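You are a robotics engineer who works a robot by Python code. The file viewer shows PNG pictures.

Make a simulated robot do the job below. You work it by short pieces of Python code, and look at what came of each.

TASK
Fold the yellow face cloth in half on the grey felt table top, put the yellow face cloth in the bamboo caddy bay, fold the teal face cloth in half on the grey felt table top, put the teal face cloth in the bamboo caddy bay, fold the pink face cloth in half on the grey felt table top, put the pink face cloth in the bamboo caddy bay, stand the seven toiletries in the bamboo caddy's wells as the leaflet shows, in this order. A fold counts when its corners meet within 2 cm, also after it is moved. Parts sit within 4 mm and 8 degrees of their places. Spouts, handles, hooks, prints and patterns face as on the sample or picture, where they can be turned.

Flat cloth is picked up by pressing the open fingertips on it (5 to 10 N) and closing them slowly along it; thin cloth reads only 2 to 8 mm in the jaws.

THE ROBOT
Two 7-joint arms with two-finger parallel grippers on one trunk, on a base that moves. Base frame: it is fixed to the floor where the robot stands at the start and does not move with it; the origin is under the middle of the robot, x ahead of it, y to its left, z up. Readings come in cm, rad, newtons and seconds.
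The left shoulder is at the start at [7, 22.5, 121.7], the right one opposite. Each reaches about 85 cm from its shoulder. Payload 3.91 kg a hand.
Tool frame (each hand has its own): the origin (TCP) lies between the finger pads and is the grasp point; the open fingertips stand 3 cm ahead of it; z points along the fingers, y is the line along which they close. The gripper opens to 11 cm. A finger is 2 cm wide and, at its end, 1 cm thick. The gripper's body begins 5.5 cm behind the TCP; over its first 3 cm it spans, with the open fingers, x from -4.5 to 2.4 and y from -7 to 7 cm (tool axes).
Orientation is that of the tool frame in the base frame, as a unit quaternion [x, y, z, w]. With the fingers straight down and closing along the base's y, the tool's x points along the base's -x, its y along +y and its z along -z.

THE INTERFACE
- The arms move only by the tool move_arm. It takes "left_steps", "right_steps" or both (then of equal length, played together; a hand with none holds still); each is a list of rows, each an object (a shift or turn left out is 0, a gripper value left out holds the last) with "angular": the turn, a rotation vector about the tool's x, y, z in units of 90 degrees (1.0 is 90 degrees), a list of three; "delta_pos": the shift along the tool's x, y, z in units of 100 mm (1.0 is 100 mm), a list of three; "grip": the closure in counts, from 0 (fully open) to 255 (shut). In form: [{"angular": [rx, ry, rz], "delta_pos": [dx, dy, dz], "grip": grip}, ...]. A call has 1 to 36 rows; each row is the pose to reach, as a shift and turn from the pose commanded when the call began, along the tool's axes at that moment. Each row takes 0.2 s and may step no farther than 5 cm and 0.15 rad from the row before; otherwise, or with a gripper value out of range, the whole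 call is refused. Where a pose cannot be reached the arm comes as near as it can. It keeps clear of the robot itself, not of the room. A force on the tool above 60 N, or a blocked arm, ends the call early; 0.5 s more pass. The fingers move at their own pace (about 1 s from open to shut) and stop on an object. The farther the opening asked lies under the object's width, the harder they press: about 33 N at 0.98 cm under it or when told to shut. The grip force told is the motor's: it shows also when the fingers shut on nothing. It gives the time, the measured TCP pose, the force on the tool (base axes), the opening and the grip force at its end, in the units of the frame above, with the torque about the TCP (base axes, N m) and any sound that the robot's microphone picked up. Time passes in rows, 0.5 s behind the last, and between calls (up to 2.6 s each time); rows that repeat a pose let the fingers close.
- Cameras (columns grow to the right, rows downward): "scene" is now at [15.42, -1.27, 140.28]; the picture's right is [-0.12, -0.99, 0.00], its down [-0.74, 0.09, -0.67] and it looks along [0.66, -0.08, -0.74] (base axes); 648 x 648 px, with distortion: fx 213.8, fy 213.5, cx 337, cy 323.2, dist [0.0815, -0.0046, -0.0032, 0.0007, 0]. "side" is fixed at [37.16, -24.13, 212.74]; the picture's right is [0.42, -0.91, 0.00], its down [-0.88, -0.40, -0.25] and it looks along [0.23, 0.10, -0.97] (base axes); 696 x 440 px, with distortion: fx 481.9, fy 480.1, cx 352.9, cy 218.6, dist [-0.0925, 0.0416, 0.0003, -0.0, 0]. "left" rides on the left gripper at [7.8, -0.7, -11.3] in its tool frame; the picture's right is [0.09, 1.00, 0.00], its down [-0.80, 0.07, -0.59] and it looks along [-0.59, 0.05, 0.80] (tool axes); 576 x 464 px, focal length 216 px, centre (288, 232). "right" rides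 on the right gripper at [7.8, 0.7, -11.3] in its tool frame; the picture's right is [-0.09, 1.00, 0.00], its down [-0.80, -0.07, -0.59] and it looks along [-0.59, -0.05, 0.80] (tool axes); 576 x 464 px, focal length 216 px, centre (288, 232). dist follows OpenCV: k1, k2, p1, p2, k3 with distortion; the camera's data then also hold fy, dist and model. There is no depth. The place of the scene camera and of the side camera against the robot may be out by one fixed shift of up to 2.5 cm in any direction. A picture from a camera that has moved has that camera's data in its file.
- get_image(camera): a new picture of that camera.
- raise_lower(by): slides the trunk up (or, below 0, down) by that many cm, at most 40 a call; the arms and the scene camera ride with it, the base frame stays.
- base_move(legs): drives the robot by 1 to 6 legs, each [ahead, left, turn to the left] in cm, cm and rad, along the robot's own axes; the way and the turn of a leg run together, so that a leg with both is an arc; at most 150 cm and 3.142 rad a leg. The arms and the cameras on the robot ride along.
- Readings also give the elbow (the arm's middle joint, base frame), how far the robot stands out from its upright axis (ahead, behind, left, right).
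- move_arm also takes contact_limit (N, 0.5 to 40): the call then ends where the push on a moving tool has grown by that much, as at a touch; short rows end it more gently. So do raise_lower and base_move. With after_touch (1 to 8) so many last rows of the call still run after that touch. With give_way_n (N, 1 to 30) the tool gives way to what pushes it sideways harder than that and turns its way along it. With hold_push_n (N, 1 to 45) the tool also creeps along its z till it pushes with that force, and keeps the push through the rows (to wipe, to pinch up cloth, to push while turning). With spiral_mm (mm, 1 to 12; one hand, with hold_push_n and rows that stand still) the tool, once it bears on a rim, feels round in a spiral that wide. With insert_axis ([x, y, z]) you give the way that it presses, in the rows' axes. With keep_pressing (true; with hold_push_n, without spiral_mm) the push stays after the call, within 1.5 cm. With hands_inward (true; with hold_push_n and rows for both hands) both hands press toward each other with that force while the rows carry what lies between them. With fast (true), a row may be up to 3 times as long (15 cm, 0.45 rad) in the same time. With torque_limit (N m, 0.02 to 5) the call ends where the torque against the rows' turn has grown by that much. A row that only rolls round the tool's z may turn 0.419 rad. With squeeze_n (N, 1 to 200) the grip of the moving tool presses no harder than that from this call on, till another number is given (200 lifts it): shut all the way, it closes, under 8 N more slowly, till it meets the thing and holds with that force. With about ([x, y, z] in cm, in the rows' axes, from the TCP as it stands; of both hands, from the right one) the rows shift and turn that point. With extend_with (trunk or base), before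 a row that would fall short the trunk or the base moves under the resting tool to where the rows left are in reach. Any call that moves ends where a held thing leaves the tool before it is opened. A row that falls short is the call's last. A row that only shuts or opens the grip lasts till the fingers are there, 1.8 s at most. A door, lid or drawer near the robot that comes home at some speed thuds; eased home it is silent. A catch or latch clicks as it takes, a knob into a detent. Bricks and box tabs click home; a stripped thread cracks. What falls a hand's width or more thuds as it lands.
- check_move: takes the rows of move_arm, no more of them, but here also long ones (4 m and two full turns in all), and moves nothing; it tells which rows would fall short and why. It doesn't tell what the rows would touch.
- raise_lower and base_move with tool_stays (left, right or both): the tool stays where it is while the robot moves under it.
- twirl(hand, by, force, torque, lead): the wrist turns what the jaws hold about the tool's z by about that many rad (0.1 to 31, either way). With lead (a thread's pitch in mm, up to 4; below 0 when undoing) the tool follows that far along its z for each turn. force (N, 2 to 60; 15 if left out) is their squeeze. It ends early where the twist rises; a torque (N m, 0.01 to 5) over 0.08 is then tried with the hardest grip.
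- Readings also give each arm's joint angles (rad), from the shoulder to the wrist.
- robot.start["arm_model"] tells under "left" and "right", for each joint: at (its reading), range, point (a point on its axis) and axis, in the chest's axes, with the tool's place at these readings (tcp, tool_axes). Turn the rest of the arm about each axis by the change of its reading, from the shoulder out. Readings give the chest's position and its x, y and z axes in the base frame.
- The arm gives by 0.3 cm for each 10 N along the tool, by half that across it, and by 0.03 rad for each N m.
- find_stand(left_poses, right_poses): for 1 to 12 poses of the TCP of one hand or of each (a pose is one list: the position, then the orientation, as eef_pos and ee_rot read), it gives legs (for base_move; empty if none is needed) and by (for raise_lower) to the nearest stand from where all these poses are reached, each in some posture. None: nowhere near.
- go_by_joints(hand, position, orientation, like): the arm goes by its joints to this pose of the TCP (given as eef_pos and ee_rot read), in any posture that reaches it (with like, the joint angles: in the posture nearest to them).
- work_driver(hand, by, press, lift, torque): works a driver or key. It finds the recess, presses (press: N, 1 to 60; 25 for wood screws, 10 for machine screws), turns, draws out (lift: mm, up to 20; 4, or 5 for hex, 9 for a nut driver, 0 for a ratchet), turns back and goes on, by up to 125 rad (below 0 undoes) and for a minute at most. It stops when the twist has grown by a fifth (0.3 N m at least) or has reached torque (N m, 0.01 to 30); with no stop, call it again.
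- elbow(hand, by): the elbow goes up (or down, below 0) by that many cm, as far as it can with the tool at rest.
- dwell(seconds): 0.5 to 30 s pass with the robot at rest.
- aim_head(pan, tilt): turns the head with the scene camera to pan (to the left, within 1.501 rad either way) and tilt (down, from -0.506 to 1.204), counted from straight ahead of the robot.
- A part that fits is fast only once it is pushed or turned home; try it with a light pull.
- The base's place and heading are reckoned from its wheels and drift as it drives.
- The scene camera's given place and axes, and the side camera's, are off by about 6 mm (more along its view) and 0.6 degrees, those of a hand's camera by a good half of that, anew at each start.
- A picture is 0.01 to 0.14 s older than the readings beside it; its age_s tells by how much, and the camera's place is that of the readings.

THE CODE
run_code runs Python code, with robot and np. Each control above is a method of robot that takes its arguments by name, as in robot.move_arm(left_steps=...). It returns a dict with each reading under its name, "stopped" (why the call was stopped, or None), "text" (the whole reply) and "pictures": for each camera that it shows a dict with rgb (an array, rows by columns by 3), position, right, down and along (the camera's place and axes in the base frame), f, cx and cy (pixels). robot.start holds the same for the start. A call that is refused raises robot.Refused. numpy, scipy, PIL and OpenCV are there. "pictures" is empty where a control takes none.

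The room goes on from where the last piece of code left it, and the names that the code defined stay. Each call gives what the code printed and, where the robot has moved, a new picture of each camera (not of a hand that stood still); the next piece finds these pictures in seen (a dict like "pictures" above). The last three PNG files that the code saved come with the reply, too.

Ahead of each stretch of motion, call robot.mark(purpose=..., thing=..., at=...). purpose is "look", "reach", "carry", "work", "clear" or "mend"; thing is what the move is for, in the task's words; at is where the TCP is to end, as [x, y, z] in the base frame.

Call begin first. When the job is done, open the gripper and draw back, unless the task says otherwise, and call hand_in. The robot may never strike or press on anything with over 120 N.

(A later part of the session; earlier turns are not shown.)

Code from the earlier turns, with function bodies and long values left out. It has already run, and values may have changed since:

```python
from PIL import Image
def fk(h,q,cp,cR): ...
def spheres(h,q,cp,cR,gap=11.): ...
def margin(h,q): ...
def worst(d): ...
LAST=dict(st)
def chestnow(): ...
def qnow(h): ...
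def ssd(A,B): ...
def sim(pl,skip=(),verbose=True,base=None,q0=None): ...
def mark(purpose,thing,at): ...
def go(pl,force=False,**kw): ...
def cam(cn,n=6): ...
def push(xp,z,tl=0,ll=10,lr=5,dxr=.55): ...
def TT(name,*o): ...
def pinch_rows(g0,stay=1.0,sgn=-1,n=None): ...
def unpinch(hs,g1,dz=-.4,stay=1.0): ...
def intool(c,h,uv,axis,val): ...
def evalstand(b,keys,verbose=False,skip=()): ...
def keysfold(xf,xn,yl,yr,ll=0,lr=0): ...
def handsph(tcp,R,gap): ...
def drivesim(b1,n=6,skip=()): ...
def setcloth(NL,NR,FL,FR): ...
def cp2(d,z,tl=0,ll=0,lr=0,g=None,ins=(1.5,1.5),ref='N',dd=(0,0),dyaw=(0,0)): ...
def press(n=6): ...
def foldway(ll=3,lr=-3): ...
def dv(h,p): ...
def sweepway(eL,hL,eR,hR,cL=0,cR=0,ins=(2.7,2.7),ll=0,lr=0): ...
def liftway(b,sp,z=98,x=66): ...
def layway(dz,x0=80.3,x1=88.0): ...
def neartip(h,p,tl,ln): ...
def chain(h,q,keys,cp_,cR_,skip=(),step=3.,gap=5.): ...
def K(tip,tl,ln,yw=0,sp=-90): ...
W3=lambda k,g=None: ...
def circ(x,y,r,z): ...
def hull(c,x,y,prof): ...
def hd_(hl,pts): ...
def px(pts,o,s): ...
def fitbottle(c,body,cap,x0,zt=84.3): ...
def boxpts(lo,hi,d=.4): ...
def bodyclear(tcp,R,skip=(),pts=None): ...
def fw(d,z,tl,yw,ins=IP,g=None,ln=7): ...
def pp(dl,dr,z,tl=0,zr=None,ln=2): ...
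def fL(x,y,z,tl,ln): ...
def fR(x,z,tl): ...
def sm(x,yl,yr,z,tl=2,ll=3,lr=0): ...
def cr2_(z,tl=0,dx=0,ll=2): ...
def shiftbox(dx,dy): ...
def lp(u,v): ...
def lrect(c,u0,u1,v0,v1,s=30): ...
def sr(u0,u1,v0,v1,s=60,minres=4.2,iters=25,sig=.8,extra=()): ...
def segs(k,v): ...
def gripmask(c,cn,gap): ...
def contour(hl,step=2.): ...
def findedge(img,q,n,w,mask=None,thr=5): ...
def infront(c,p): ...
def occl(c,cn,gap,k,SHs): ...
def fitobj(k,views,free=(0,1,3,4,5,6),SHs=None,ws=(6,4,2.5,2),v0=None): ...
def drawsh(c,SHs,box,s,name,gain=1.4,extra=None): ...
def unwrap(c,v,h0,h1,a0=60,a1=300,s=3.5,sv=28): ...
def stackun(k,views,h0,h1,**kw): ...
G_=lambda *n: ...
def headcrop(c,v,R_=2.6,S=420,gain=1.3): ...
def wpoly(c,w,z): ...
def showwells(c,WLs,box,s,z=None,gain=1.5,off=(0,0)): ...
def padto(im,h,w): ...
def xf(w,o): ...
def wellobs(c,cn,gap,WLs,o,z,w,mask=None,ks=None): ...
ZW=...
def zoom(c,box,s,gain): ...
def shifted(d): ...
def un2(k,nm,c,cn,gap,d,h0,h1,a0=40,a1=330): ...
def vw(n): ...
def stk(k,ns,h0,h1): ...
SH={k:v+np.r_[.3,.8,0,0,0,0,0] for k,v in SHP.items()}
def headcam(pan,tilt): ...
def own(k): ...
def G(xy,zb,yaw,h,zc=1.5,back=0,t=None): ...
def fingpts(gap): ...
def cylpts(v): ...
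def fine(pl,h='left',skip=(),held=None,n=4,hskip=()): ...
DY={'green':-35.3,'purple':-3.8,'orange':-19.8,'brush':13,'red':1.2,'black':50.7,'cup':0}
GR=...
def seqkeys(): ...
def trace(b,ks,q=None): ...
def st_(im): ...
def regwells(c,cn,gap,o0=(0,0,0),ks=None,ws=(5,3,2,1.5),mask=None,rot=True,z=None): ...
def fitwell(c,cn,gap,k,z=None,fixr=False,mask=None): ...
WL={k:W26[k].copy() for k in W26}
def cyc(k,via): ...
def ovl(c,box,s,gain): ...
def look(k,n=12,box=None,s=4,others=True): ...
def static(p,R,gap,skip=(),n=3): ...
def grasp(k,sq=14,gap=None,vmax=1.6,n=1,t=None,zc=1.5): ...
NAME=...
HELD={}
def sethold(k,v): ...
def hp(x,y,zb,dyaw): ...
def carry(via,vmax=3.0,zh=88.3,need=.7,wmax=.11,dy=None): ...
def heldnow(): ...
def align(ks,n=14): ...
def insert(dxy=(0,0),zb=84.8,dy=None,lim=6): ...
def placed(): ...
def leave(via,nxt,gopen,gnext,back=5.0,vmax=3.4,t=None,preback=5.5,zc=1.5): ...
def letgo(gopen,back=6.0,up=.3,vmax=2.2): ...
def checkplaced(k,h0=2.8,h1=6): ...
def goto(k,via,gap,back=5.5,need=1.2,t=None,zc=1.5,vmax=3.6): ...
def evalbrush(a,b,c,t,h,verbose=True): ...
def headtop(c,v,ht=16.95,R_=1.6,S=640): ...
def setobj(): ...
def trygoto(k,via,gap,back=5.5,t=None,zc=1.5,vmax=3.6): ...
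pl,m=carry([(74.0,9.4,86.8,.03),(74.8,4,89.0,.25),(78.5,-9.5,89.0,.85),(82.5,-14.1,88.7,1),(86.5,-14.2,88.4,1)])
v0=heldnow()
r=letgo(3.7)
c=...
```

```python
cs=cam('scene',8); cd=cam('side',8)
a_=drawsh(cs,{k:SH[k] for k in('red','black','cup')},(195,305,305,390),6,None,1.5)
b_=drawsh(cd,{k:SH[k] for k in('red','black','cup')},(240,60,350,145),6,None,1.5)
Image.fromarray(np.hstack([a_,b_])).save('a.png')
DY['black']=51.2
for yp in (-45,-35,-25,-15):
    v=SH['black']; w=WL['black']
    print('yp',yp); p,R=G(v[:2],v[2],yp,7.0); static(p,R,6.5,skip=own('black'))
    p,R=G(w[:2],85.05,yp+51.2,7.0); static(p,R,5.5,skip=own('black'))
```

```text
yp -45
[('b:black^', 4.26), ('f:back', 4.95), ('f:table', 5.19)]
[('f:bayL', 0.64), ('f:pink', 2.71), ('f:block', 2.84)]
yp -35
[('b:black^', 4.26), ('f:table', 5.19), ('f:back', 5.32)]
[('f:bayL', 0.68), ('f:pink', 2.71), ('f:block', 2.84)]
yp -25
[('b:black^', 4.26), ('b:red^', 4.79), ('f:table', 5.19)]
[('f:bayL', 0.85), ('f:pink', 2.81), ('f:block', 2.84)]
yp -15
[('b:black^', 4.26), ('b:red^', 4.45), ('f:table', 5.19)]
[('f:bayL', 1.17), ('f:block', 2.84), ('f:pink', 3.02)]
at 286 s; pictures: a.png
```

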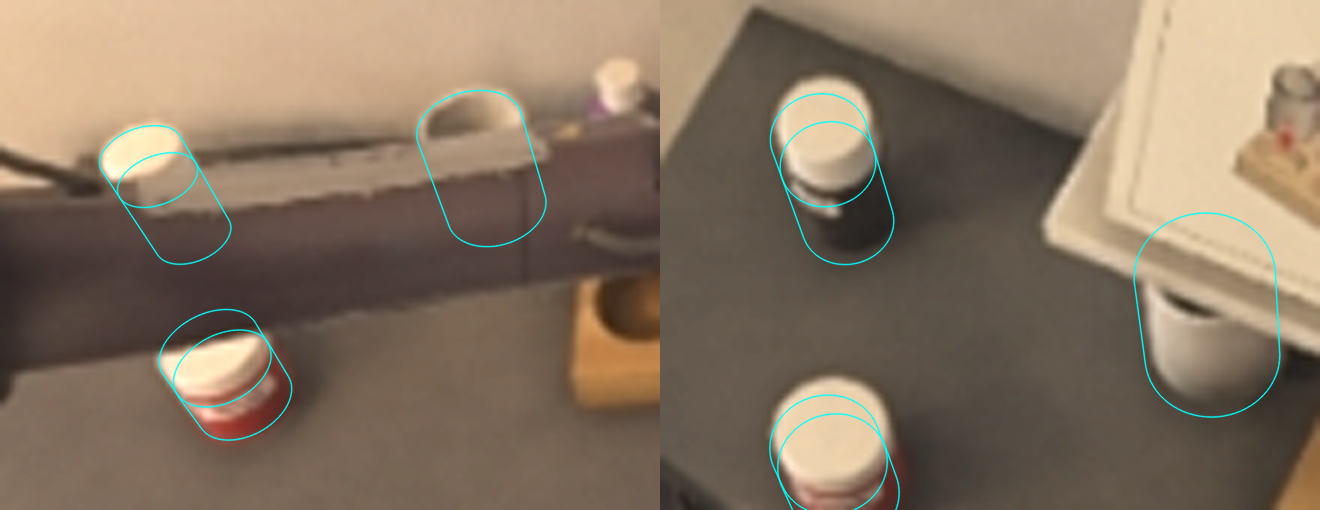

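```python
cp_,cR_=chestnow()
for yp in (-35,-25):
    GR['black']={'h':7.0,'yp':yp}
    via=[K([80,-9,96.5],52,0,2,-180),K([78,6,97],52,0,-8,-180),K([80,22,97],52,0,yp+8,-180)]
    print('yp',yp); pl=trygoto('black',via,7.0)
    v=SH['black']; w=WL['black']
    q=sim(pl,verbose=False)['left']
    ks=[G(v[:2],v[2],yp,7.0),G([87,27],89,yp+3,7.0),G([80,14],92,yp+25,7.0),G([78.5,-5],89,yp+45,7.0),G(w[:2],88.3,yp+51.2,7.0),G(w[:2],85,yp+51.2,7.0)]
    for kk in ks:
        q,Q,cl_,e=chain('left',q,[kk],cp_,cR_); print('  ',kk[0].round(1),q,round(e,2),round(margin('left',q),2),'elb',fk('left',q,cp_,cR_)[2][3].round(0),worst(cl_))
```

```text
yp -35
left 17 rows; ik err 0.0 margin 0.4 q [ 1.11  1.47 -1.91  1.19  0.14  0.51 -1.68] [('f:black^', 2.8), ('f:orange^', 3.4), ('f:green', 3.5), ('f:orange', 3.7)]
arms apart 12.3
[('f:black^', 2.58), ('f:orange^', 3.13), ('f:green', 3.3), ('f:brush^', 3.49)]
pre [85.3  29.87 95.61]
   [88.9 27.4 92.2] [ 1.04  1.26 -1.91  0.98  0.22  0.5  -1.58] 0.0 0.65 elb [ 50.  32. 128.] ('black^', 12.8)
   [86.  27.6 96.9] [ 1.19  1.49 -1.93  1.29  0.07  0.39 -1.68] 0.0 0.64 elb [ 45.  35. 131.] ('black^', 15.2)
   [78.8 14.2 99.9] [ 1.23  1.61 -1.91  1.99  0.01 -0.5  -1.5 ] 0.0 0.52 elb [ 42.  36. 133.] ('shelf', 12.3)
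   [77.3 -5.2 96.9] [ 0.95  0.89 -1.47  1.86 -0.63 -1.32 -0.76] 0.0 0.66 elb [ 55.  24. 122.] ('shelf', 9.5)
   [ 79.  -19.   96.2] [ 0.89  0.38 -1.28  1.42 -0.68 -1.51 -0.81] 0.0 0.5 elb [ 57.  10. 116.] ('shelf', 8.1)
   [ 79.  -19.   92.9] [ 0.92  0.36 -1.41  1.34 -0.62 -1.44 -0.77] 0.0 0.57 elb [ 57.   9. 116.] ('shelf', 9.0)
yp -25
left 17 rows; ik err 0.0 margin 0.4 q [ 1.12  1.53 -1.92  1.35  0.13  0.27 -1.61] [('f:black^', 2.8), ('f:orange^', 3.4), ('f:green', 3.5), ('f:orange', 3.7)]
arms apart 12.3
[('f:black^', 2.6), ('f:orange^', 3.11), ('f:green', 3.28), ('f:brush^', 3.47)]
pre [84.82 29.04 95.61]
   [88.7 27.2 92.2] [ 1.07  1.32 -1.93  1.12  0.2   0.28 -1.51] 0.0 0.63 elb [ 49.  33. 129.] ('red^', 12.5)
   [85.9 27.4 96.9] [ 1.19  1.53 -1.91  1.41  0.06  0.17 -1.59] 0.0 0.65 elb [ 45.  36. 132.] ('red^', 14.4)
   [78.8 14.  99.9] [ 1.22  1.55 -1.88  2.02 -0.04 -0.72 -1.35] 0.0 0.49 elb [ 44.  36. 132.] ('shelf', 10.9)
   [77.4 -5.4 96.9] [ 0.75  0.72 -1.14  1.74 -1.02 -1.5  -0.5 ] 0.0 0.44 elb [ 54.  20. 117.] ('shelf', 7.8)
   [ 79.1 -19.2  96.2] [ 0.86  0.23 -1.15  1.25 -0.91 -1.64 -0.58] 0.0 0.37 elb [ 56.   6. 115.] ('shelf', 6.6)
   [ 79.1 -19.2  92.9] [ 0.89  0.22 -1.28  1.16 -0.85 -1.55 -0.54] 0.0 0.46 elb [ 56.   5. 116.] ('shelf', 7.5)
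at 286 s; pictures: none, as the robot has not moved
```

```python
So=spheres('right',qnow('right'),cp_,cR_,LAST['right_finger_gap'])
for yp in (-48,-42,-35):
    v=SH['black']; w=WL['black']; q=qnow('left')
    q1,_,_,e1=chain('left',q,[K([78,6,97],52,0,-8,-180),K([80,22,97],52,0,yp+8,-180),G(v[:2],v[2],yp,7.0,back=5.5),G(v[:2],v[2],yp,7.0)],cp_,cR_)
    q2,_,_,e2=chain('left',q1,[G([80,14],92,yp+25,7.0),G(w[:2],88.3,yp+51.2,7.0),G(w[:2],85,yp+51.2,7.0)],cp_,cR_)
    q3,_,_,e3=chain('left',q2,[G(w[:2],85,yp+51.2,7.0,back=6)],cp_,cR_)
    print(yp,q1,q2,round(ssd(spheres('left',q2,cp_,cR_,5),So),1),round(ssd(spheres('left',q3,cp_,cR_,5),So),1))
```

```text
-48 [ 0.94  1.15 -1.78  0.71  0.17  0.83 -1.74] [ 0.98  0.5  -1.56  1.49 -0.36 -1.28 -1.03] 6.6 5.4
-42 [ 0.97  1.22 -1.83  0.85  0.2   0.68 -1.67] [ 0.94  0.44 -1.49  1.43 -0.46 -1.36 -0.93] 5.2 3.3
-35 [ 1.    1.27 -1.86  0.98  0.2   0.51 -1.61] [ 0.91  0.36 -1.4   1.35 -0.57 -1.45 -0.82] 3.7 0.9
at 286 s; pictures: none, as the robot has not moved
```

```python
GR['black']={'h':7.0,'yp':-45}
via=[K([80.5,-9,96.3],52,0,0,-180),K([79,7,96.8],52,0,-15,-180),K([81,22,97],52,0,-34,-180)]
r=goto('black',via,7.0)
if r is not None:
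    c,v=look('black')
    Image.fromarray(unwrap(c,v,1.5,6.0,40,230,5,40)).save('b.png')
```

```text
left 17 rows; ik err 0.0 margin 0.44 q [ 1.07  1.38 -1.89  0.99  0.15  0.76 -1.74] [('f:black^', 2.6), ('f:orange^', 3.3), ('f:green', 3.4), ('f:orange', 3.6)]
arms apart 12.5
[('f:black^', 2.39), ('f:orange^', 3.07), ('f:green', 3.22), ('f:brush^', 3.49)]
t 290.0 stopped: None
  left tcp [85.84 30.68 95.61] tip [87.51 29.02 93.75] F [-2.9  0.8 -1.4] gap 6.84 gf 0.2 q [ 0.97  1.4  -1.74  1.    0.07  0.75 -1.81] elb [47.0, 33.9, 129.4]
  right tcp [ 65.74 -42.55  97.16] tip [ 67.33 -42.97  94.65] F [ 0.1  2.  -1.1] gap 4.47 gf 0.1 q [ 0.04  0.02 -0.25  1.86  0.29 -1.31  1.17] elb [21.0, -35.8, 103.8]
  > left joints allow a turn about the tool's z of: [1.571, -6.283]
black [89.87 26.94] moved [0.05 0.23] 0.57 [22, 90]
at 290 s; pictures: scene, left, side, a.png, b.png
```

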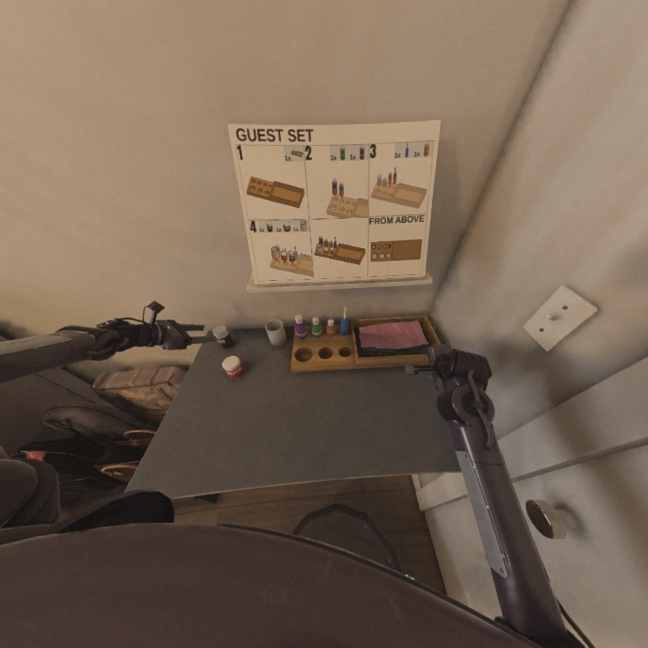

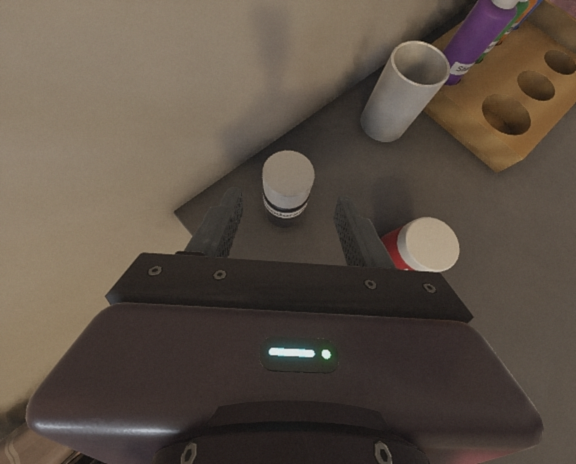

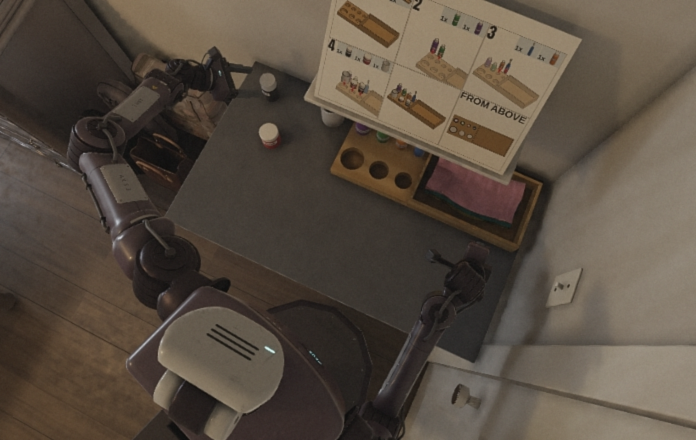

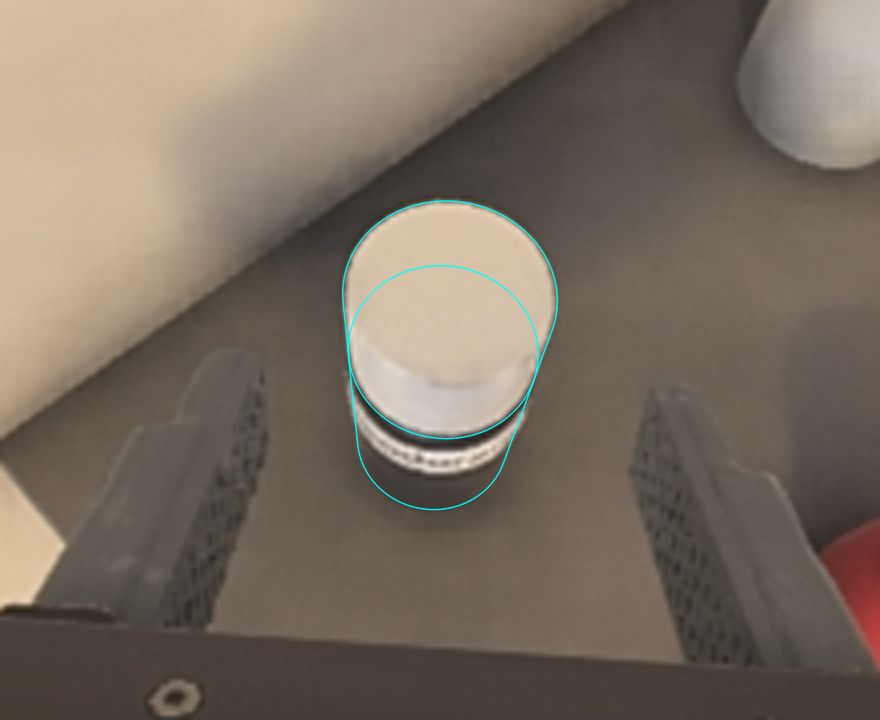

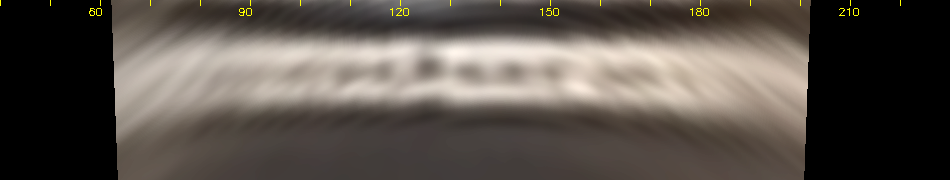

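```python
cb1=c
v2,obs,e=fitobj('black',[(c,'left',LAST['left_finger_gap'])],v0=v,ws=(3,2,1.5)); print(v2,e,[len(o[2]) for o in obs])
im1=drawsh(c,{'black':v2},(245,140,330,235),9,None,2.6)
im2=drawsh(c,{},(245,140,330,235),9,None,2.6)
Image.fromarray(np.hstack([im1,im2])).save('a.png')
o,cnt,e=regwells(c,'left',LAST['left_finger_gap'],ks=['cup','red','black'],ws=(3,2,1.5),rot=False); print('wells off',o,cnt,e)
```

```text
[89.62 27.21 84.3   2.01  6.64  2.11  9.22] 0.11 [23, 89]
wells off [0.1  0.08 0.  ] [('cup', 69), ('red', 53), ('black', 37)] 0.19
at 290 s; pictures: a.png
```

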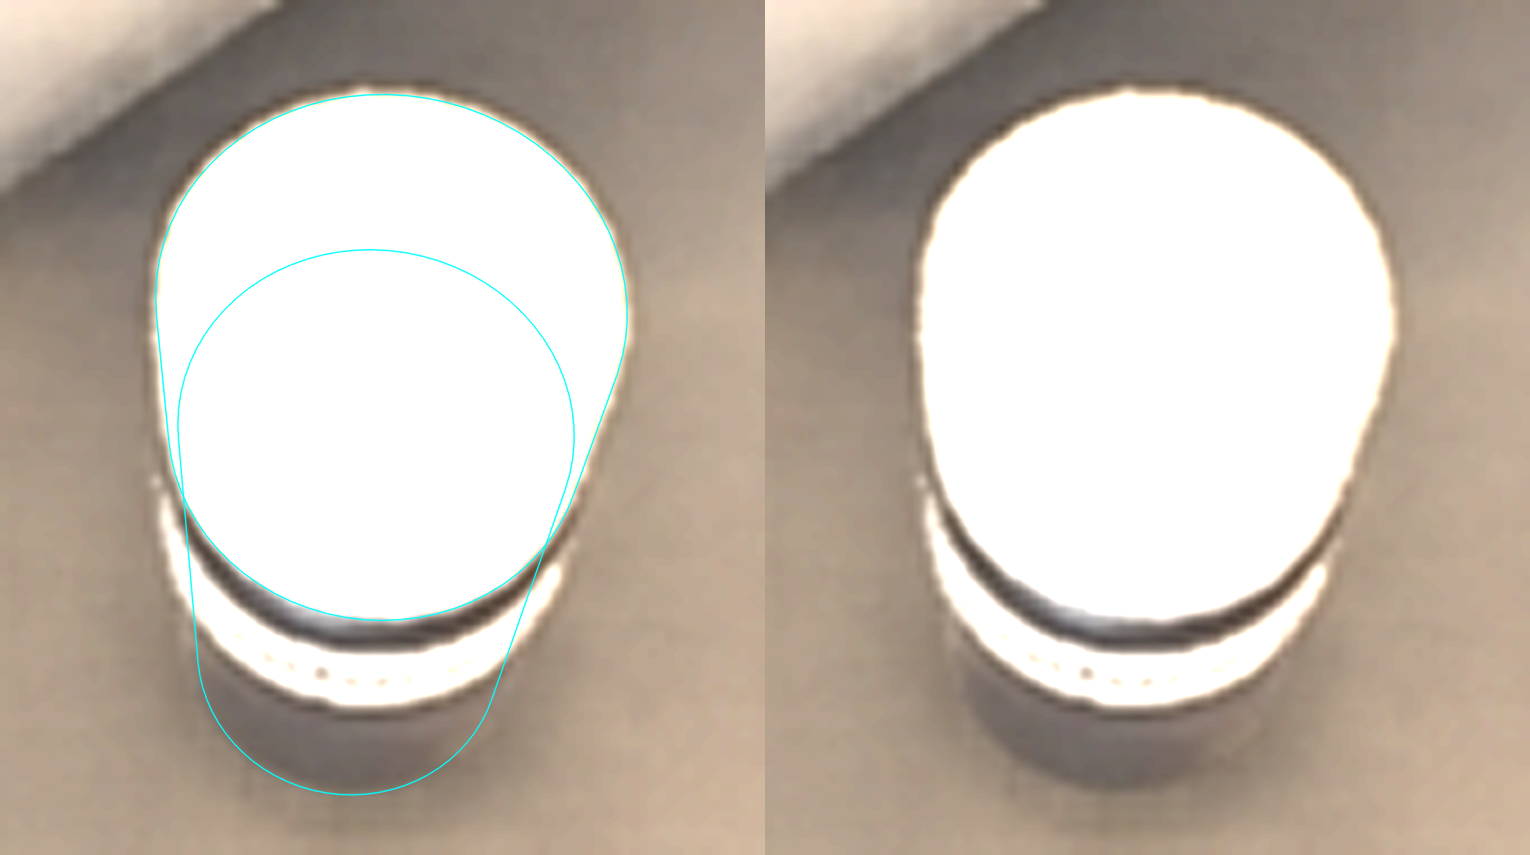

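```python
v0=v.copy(); v0[3]=2.29
v3,obs,e=fitobj('black',[(c,'left',LAST['left_finger_gap'])],free=(0,1,4,5),v0=v0,ws=(3,2,1.5)); print(v3,e,[len(o[2]) for o in obs])
def stretch(c,box,s,lo,hi,vs=None):
    c2=dict(c); c2['rgb']=np.clip((c['rgb'].astype(np.float32)-lo)/(hi-lo)*255,0,255); return drawsh(c2,vs or {},box,s,None,1.0)
Image.fromarray(np.hstack([stretch(c,(245,140,330,235),9,25,110,{'black':v3}),stretch(c,(245,140,330,235),9,25,110)])).save('a.png')
cs=cam('scene',12)
Image.fromarray(drawsh(cs,{'black':v3,'red':SH['red'],'cup':SH['cup']},(200,310,300,385),10,None,1.7)).save('b.png')
```

```text
[89.87 26.94 84.3   2.29  5.95  2.2   8.56] 0.15 [25, 89]
at 290 s; pictures: a.png, b.png
```

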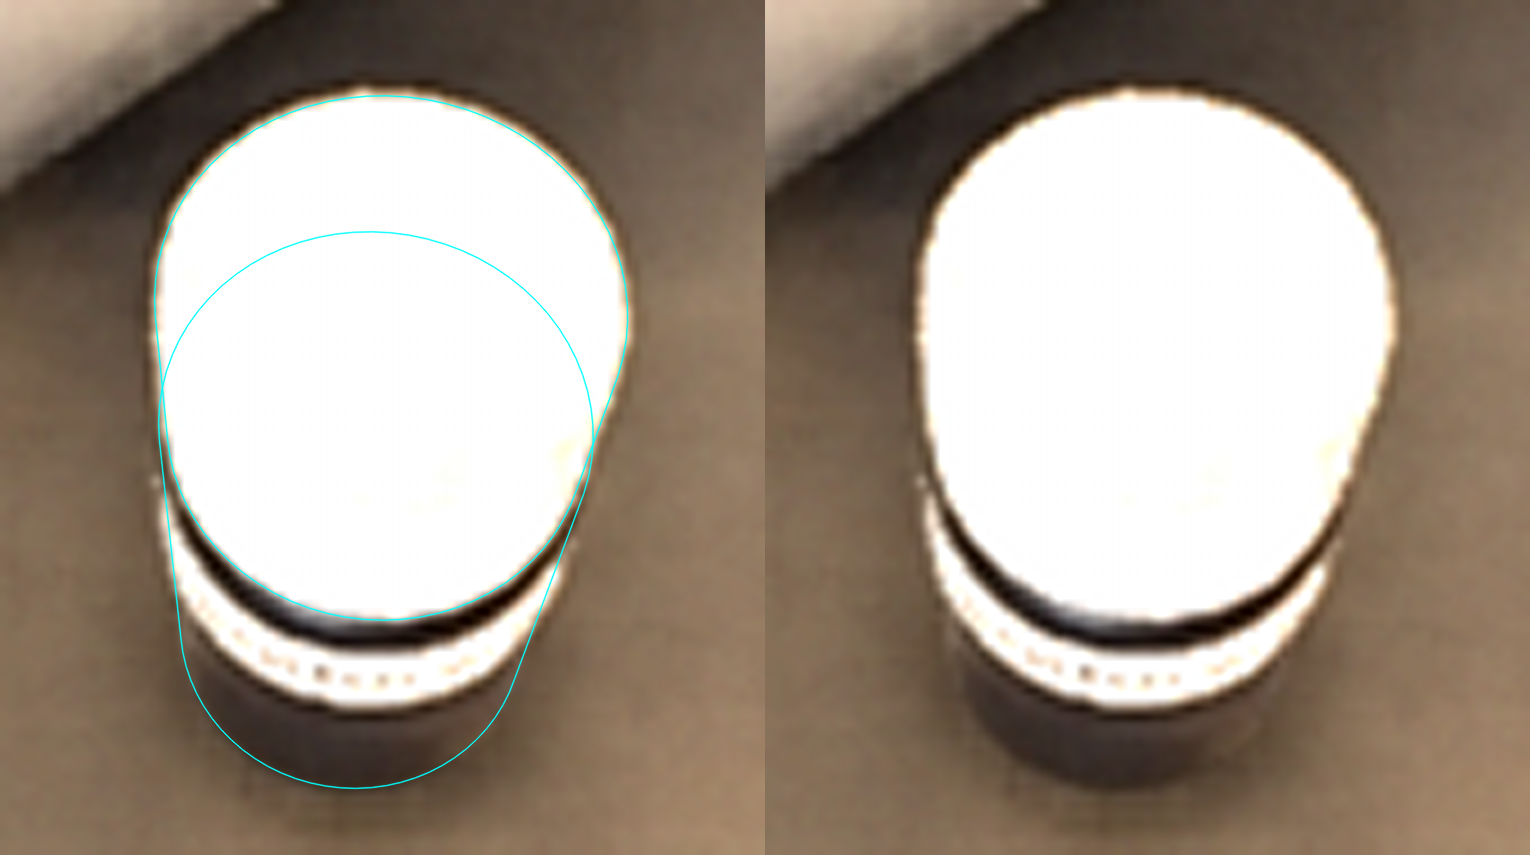

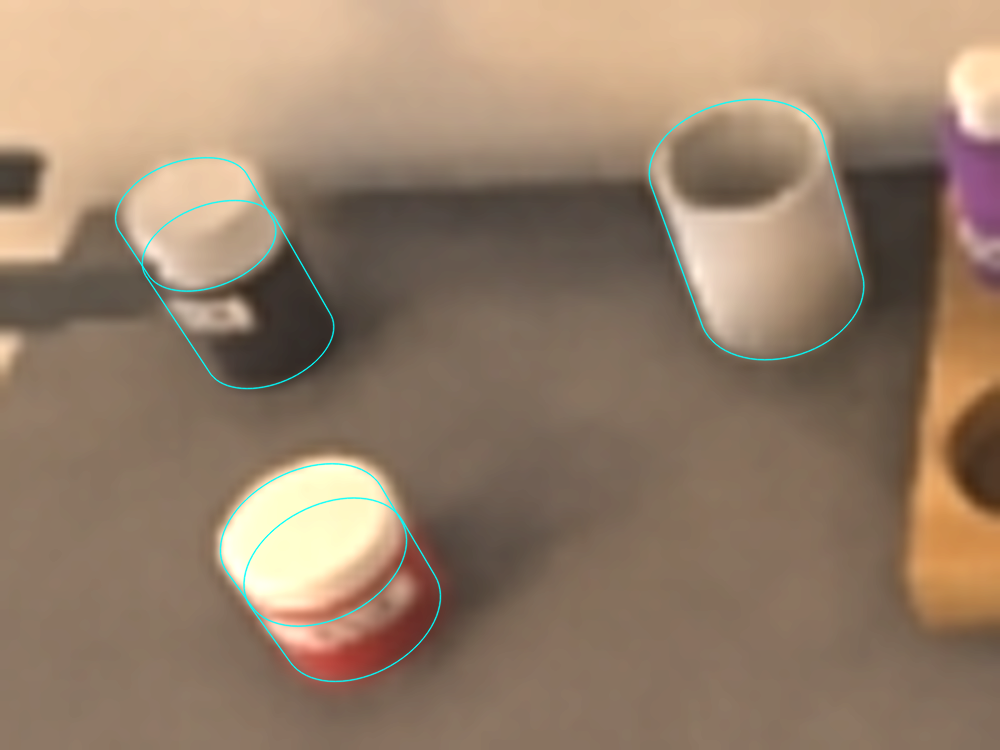

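```python
SH['black']=v3.copy(); setobj(); GR['black']={'h':7.15,'yp':-45}
r=grasp('black')
if r is not None:
    c,vh=look('black',box=(200,110,380,270),s=5.5)
    Image.fromarray(np.vstack([unwrap(cb1,v3,2.5,5.5,40,230,6,60),unwrap(c,vh,2.5,5.5,40,230,6,60)])).save('b.png')
```

```text
left 6 rows; ik err 0.0 margin 0.78 q [ 0.93  1.21 -1.71  0.82  0.1   0.75 -1.78] [('f:back', 5.1), ('f:red^', 7.0), ('red^', 7.4), ('f:red', 7.8)]
arms apart 33.0
[('f:black', 1.12), ('f:black^', 1.2), ('b:black^', 4.39), ('f:back', 4.79)]
t 293.4 stopped: None
  left tcp [89.05 27.74 92.3 ] tip [90.72 26.06 90.46] F [-2.   0.  -0.7] gap 4.37 gf 9.7 q [ 0.92  1.21 -1.71  0.81  0.11  0.75 -1.77] elb [50.2, 30.9, 125.9]
  right tcp [ 65.79 -42.54  97.16] tip [ 67.38 -42.96  94.65] F [ 0.1  2.1 -1.2] gap 4.47 gf 0.0 q [ 0.04  0.02 -0.26  1.86  0.29 -1.31  1.17] elb [21.0, -35.8, 103.8]
  > left joints allow a turn about the tool's z of: [2.269, -5.934]
black [89.85 26.96] moved [-0.01  0.02] 0.12 [12, 55]
at 293 s; pictures: scene, left, side, a.png, b.png
```

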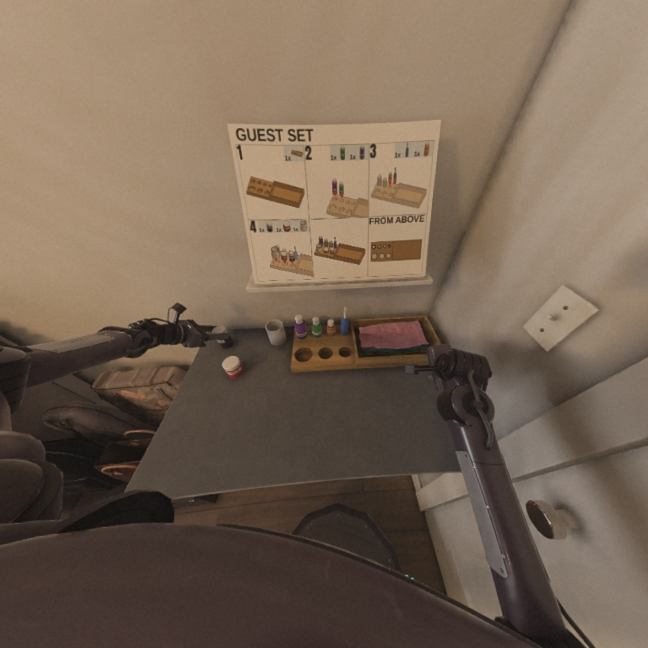

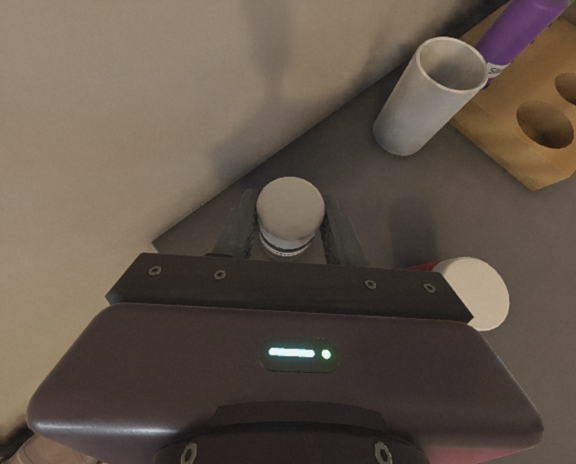

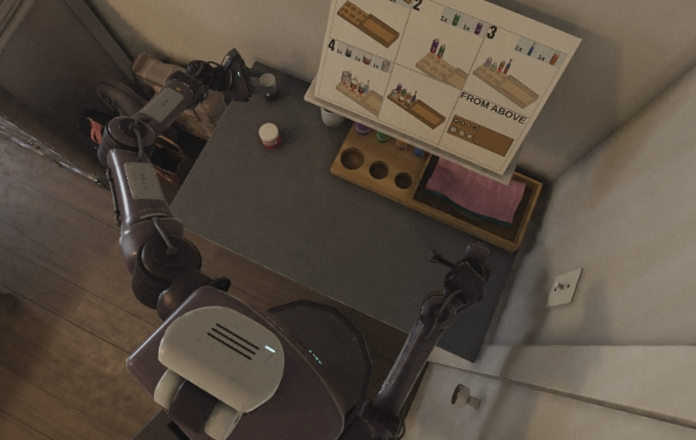

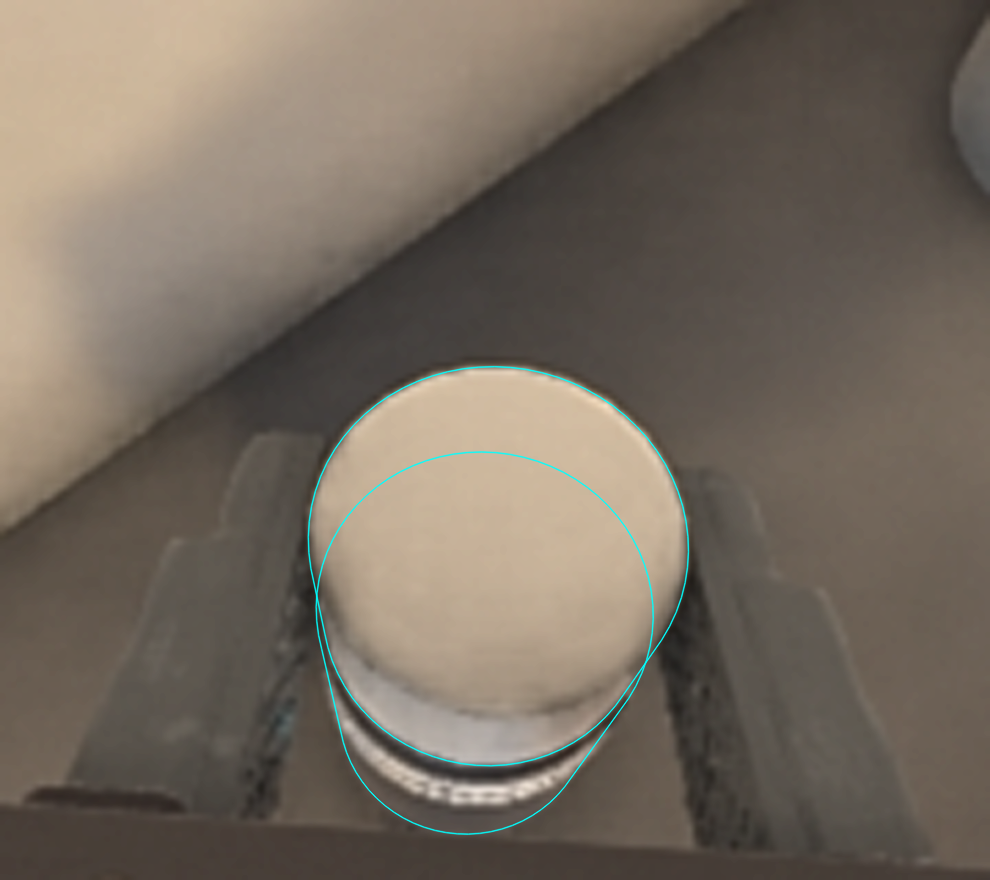

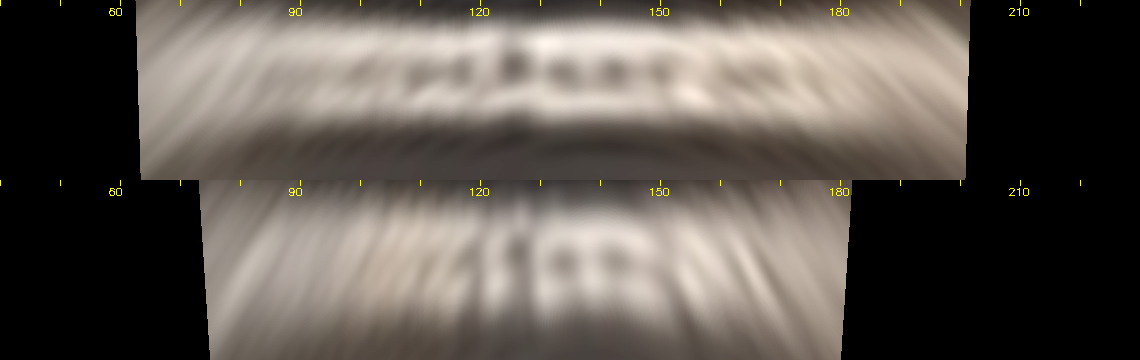

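```python
sethold('black',vh); DY['black']=50.8
pl,m=carry([(89.2,26.2,86.6,.02),(86,21.5,90.0,.2),(82.3,12,91.2,.5),(80.4,0,89.6,.8),(80.2,-12,88.9,.97)],vmax=3.4)
for p,R,g in pl['left'][2]: print((p+R@HELD['B']).round(2))
```

```text
left 18 rows; ik err 0.0 margin 0.53 q [ 0.92  0.51 -1.4   1.57 -0.42 -1.38 -1.07] [('shelf', 3.2), ('brkL', 4.0), ('f:bayL', 4.2), ('leaf1', 5.5)]
arms apart 5.9
[('h:block', 0.8), ('h:bayL', 1.38), ('h:red^', 2.99), ('h:bayN', 3.19), ('h:cup', 3.73)]
[89.6  26.69 85.43]
[88.83 25.73 87.27]
[87.25 23.55 89.11]
[85.75 21.02 90.12]
[84.46 18.29 90.66]
[83.29 15.34 91.04]
[82.38 12.34 91.2 ]
[81.71  9.35 91.03]
[81.1   6.31 90.57]
[80.64  3.23 90.02]
[80.4   0.13 89.61]
[80.32 -2.99 89.4 ]
[80.27 -6.13 89.23]
[80.22 -9.29 89.07]
[ 80.2  -12.45  88.87]
[ 80.18 -15.62  88.6 ]
[ 80.17 -17.68  88.4 ]
[ 80.17 -18.63  88.3 ]
at 293 s; pictures: none, as the robot has not moved
```

```python
mark('carry',NAME['black'],pl['left'][2][-1][0]); r=go(pl)
if r is not None: d=align([])
```

```text
t 297.6 stopped: None
  left tcp [ 78.99 -18.87  96.3 ] tip [ 81.35 -18.63  94.46] F [-3.   1.2 -2.2] gap 4.34 gf 12.4 q [ 0.93  0.51 -1.42  1.57 -0.46 -1.38 -1.02] elb [57.3, 13.3, 117.8]
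  right tcp [ 65.75 -42.63  97.14] tip [ 67.34 -43.04  94.63] F [ 0.1  2.1 -0.8] gap 4.47 gf 0.0 q [ 0.04  0.03 -0.26  1.86  0.29 -1.3   1.17] elb [20.9, -35.9, 103.8]
  > left joints allow a turn about the tool's z of: [3.491, -5.236]
held told [ 80.11 -18.73  88.3 ] seen [ 80.13 -18.76] 0.11
lean deg [-0.07 -0.12] yaw 50.7
to go [0.03 0.13]
at 298 s; pictures: scene, left, side, a.png
```

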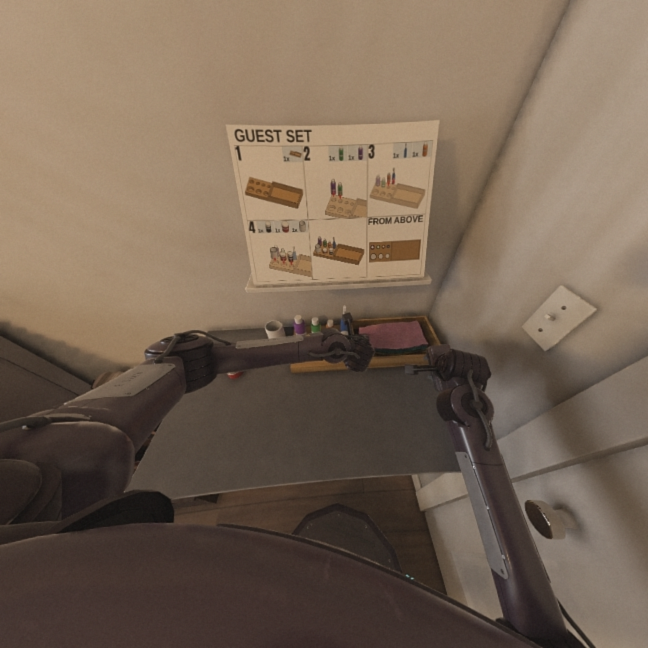

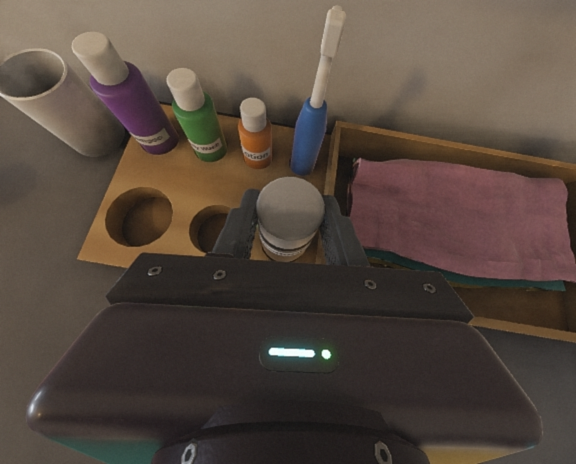

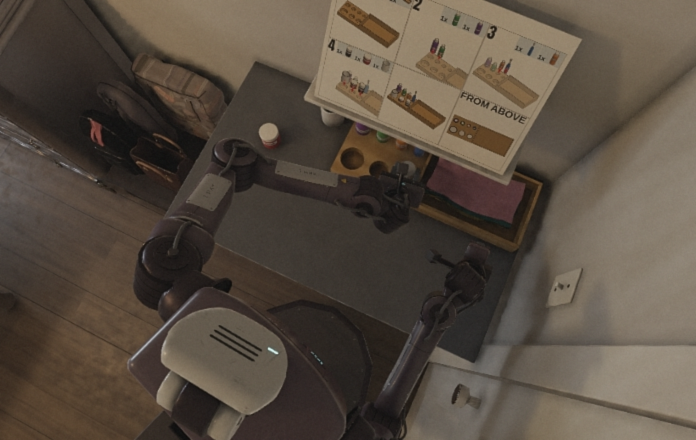

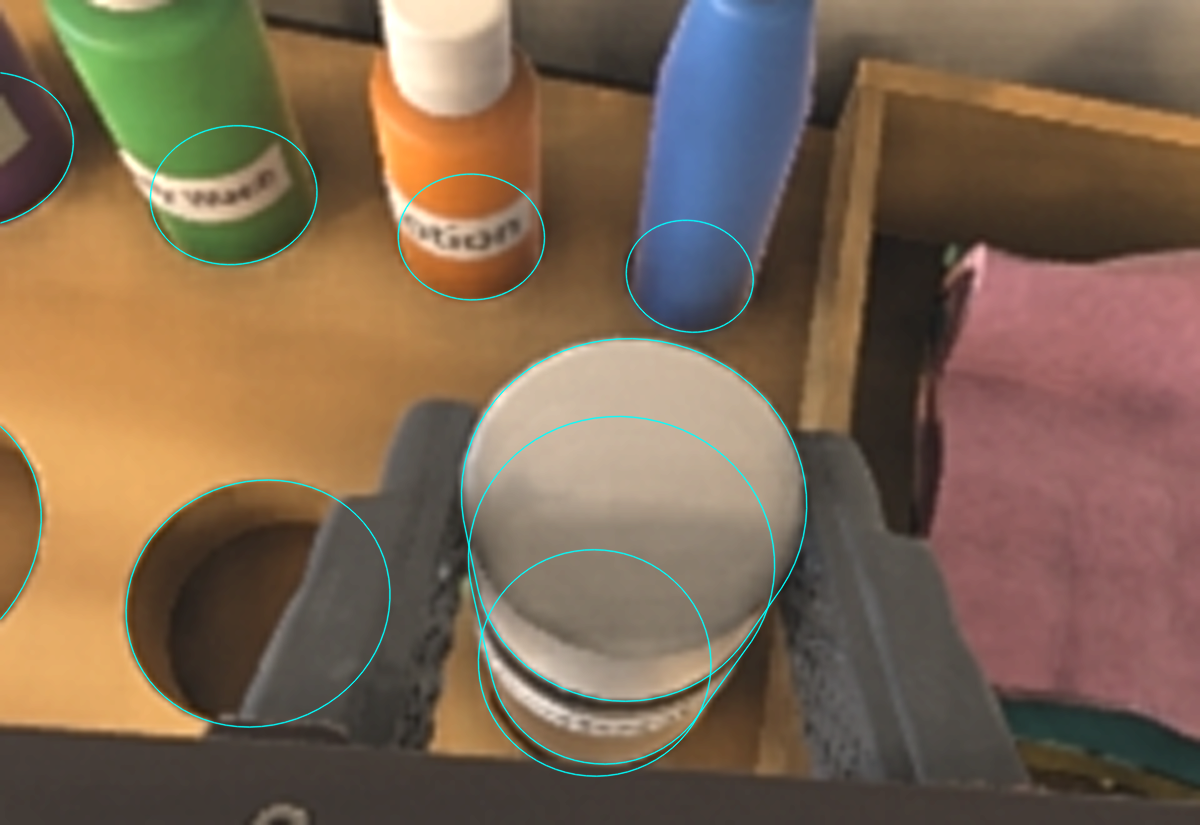

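```python
r=insert(dxy=np.array([0.,0.]),zb=84.9)
c=cam('left',8); v0=heldnow()
drawsh(c,{'black':v0},(170,110,410,270),5,'a.png',1.7,[wpoly(c,x_,ZW)[:,0,:] for x_ in WL.values() if infront(c,[x_[0],x_[1],ZW])]);
```

```text
[('f:bayL', 0.81), ('f:block', 2.76), ('f:pink', 3.09), ('f:bayN', 3.48)]
t 300.2 stopped: None
  left tcp [ 79.12 -18.72  93.1 ] tip [ 81.49 -18.48  91.27] F [-2.4  1.6  2.2] gap 4.34 gf 12.3 q [ 0.97  0.48 -1.55  1.49 -0.38 -1.32 -0.99] elb [57.7, 12.3, 118.2]
  right tcp [ 65.72 -42.63  97.14] tip [ 67.31 -43.04  94.63] F [ 0.2  2.1 -0.8] gap 4.47 gf 0.0 q [ 0.04  0.02 -0.26  1.86  0.29 -1.3   1.17] elb [20.9, -35.9, 103.9]
  > left joints allow a turn about the tool's z of: [3.491, -4.887]
bottom [ 80.28 -18.57  85.11]
at 300 s; pictures: scene, left, side, a.png
```

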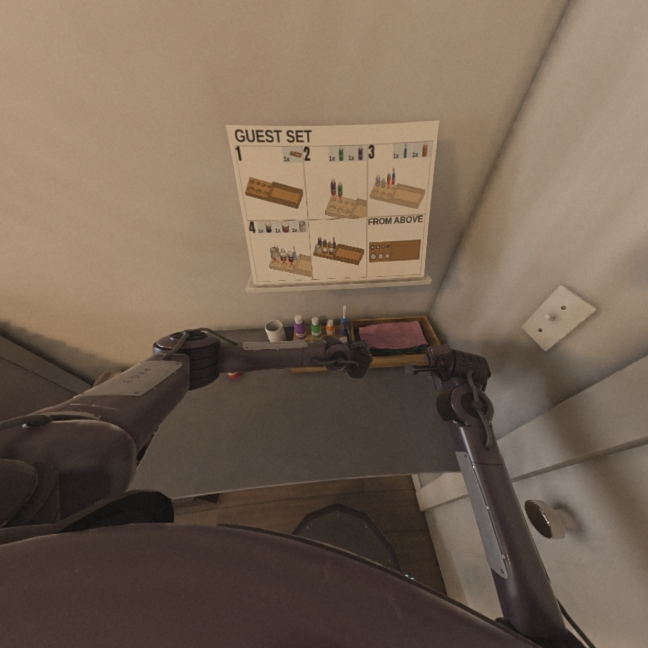

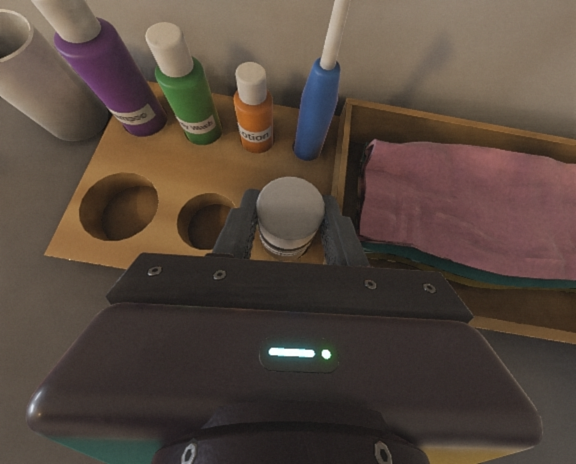

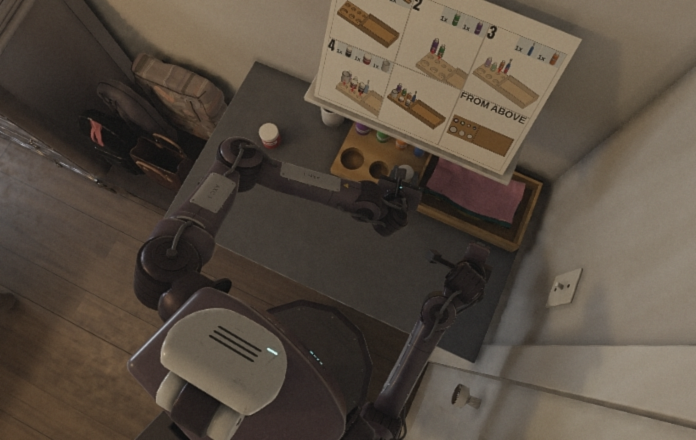

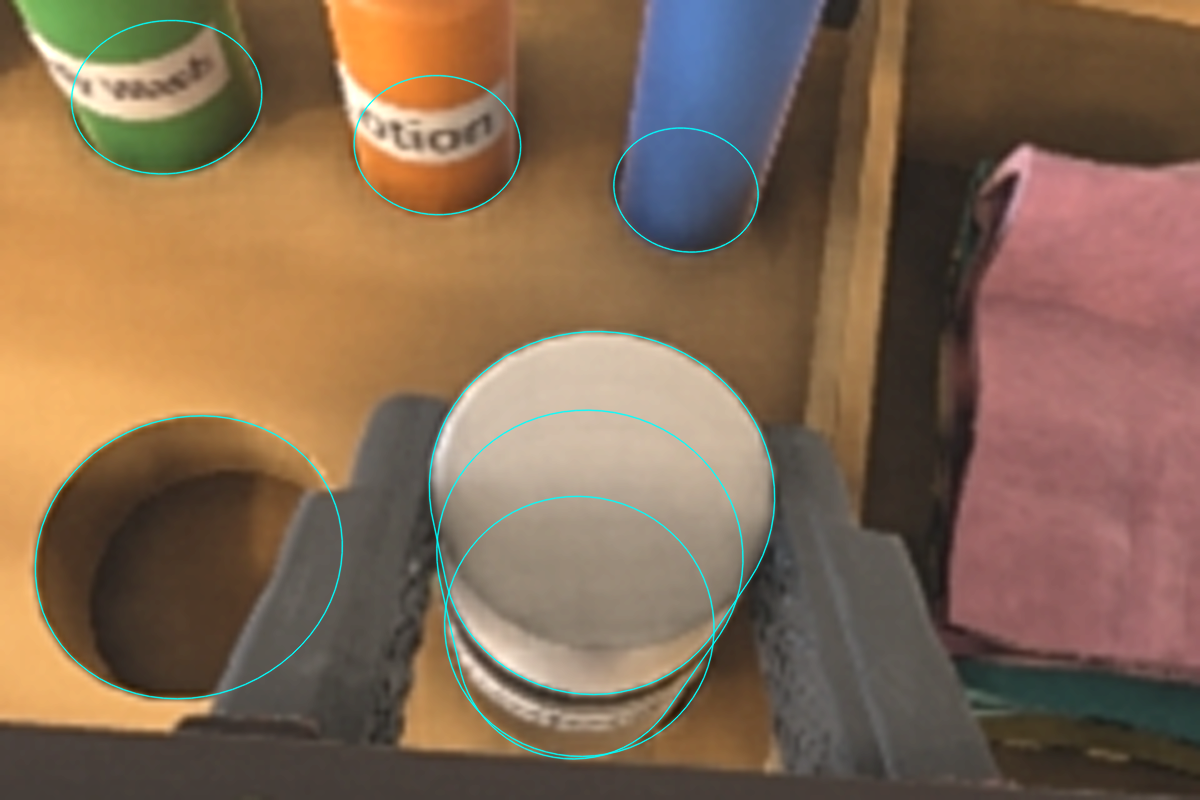

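```python
placed(); r=letgo(5.8,back=5.5)
if r is not None:
    c,v=checkplaced('black',2.6,5.6)
```

```text
left 6 rows; ik err 0.0 margin 0.52 q [ 0.88  0.52 -1.41  1.68 -0.46 -1.49 -1.01] [('f:bayL', 1.0), ('f:pink', 2.9), ('f:block', 3.1), ('f:bayN', 3.6)]
arms apart 4.6
[('f:bayL', 0.78), ('f:pink', 2.65), ('f:block', 2.98), ('f:bayN', 3.67)]
t 302.6 stopped: None
  left tcp [ 74.73 -19.22  96.6 ] tip [ 77.1  -18.98  94.77] F [-2.7 -0.1 -1.9] gap 5.75 gf 0.1 q [ 0.88  0.52 -1.42  1.68 -0.45 -1.49 -1.  ] elb [56.5, 13.7, 116.8]
  right tcp [ 65.75 -42.63  97.14] tip [ 67.34 -43.04  94.63] F [ 0.1  2.  -0.9] gap 4.47 gf 0.1 q [ 0.04  0.02 -0.26  1.86  0.29 -1.3   1.17] elb [20.9, -35.9, 103.9]
  > left joints allow a turn about the tool's z of: [3.665, -6.283]
black off well [0.17 0.03] 0.21
at 303 s; pictures: scene, left, side, a.png
```

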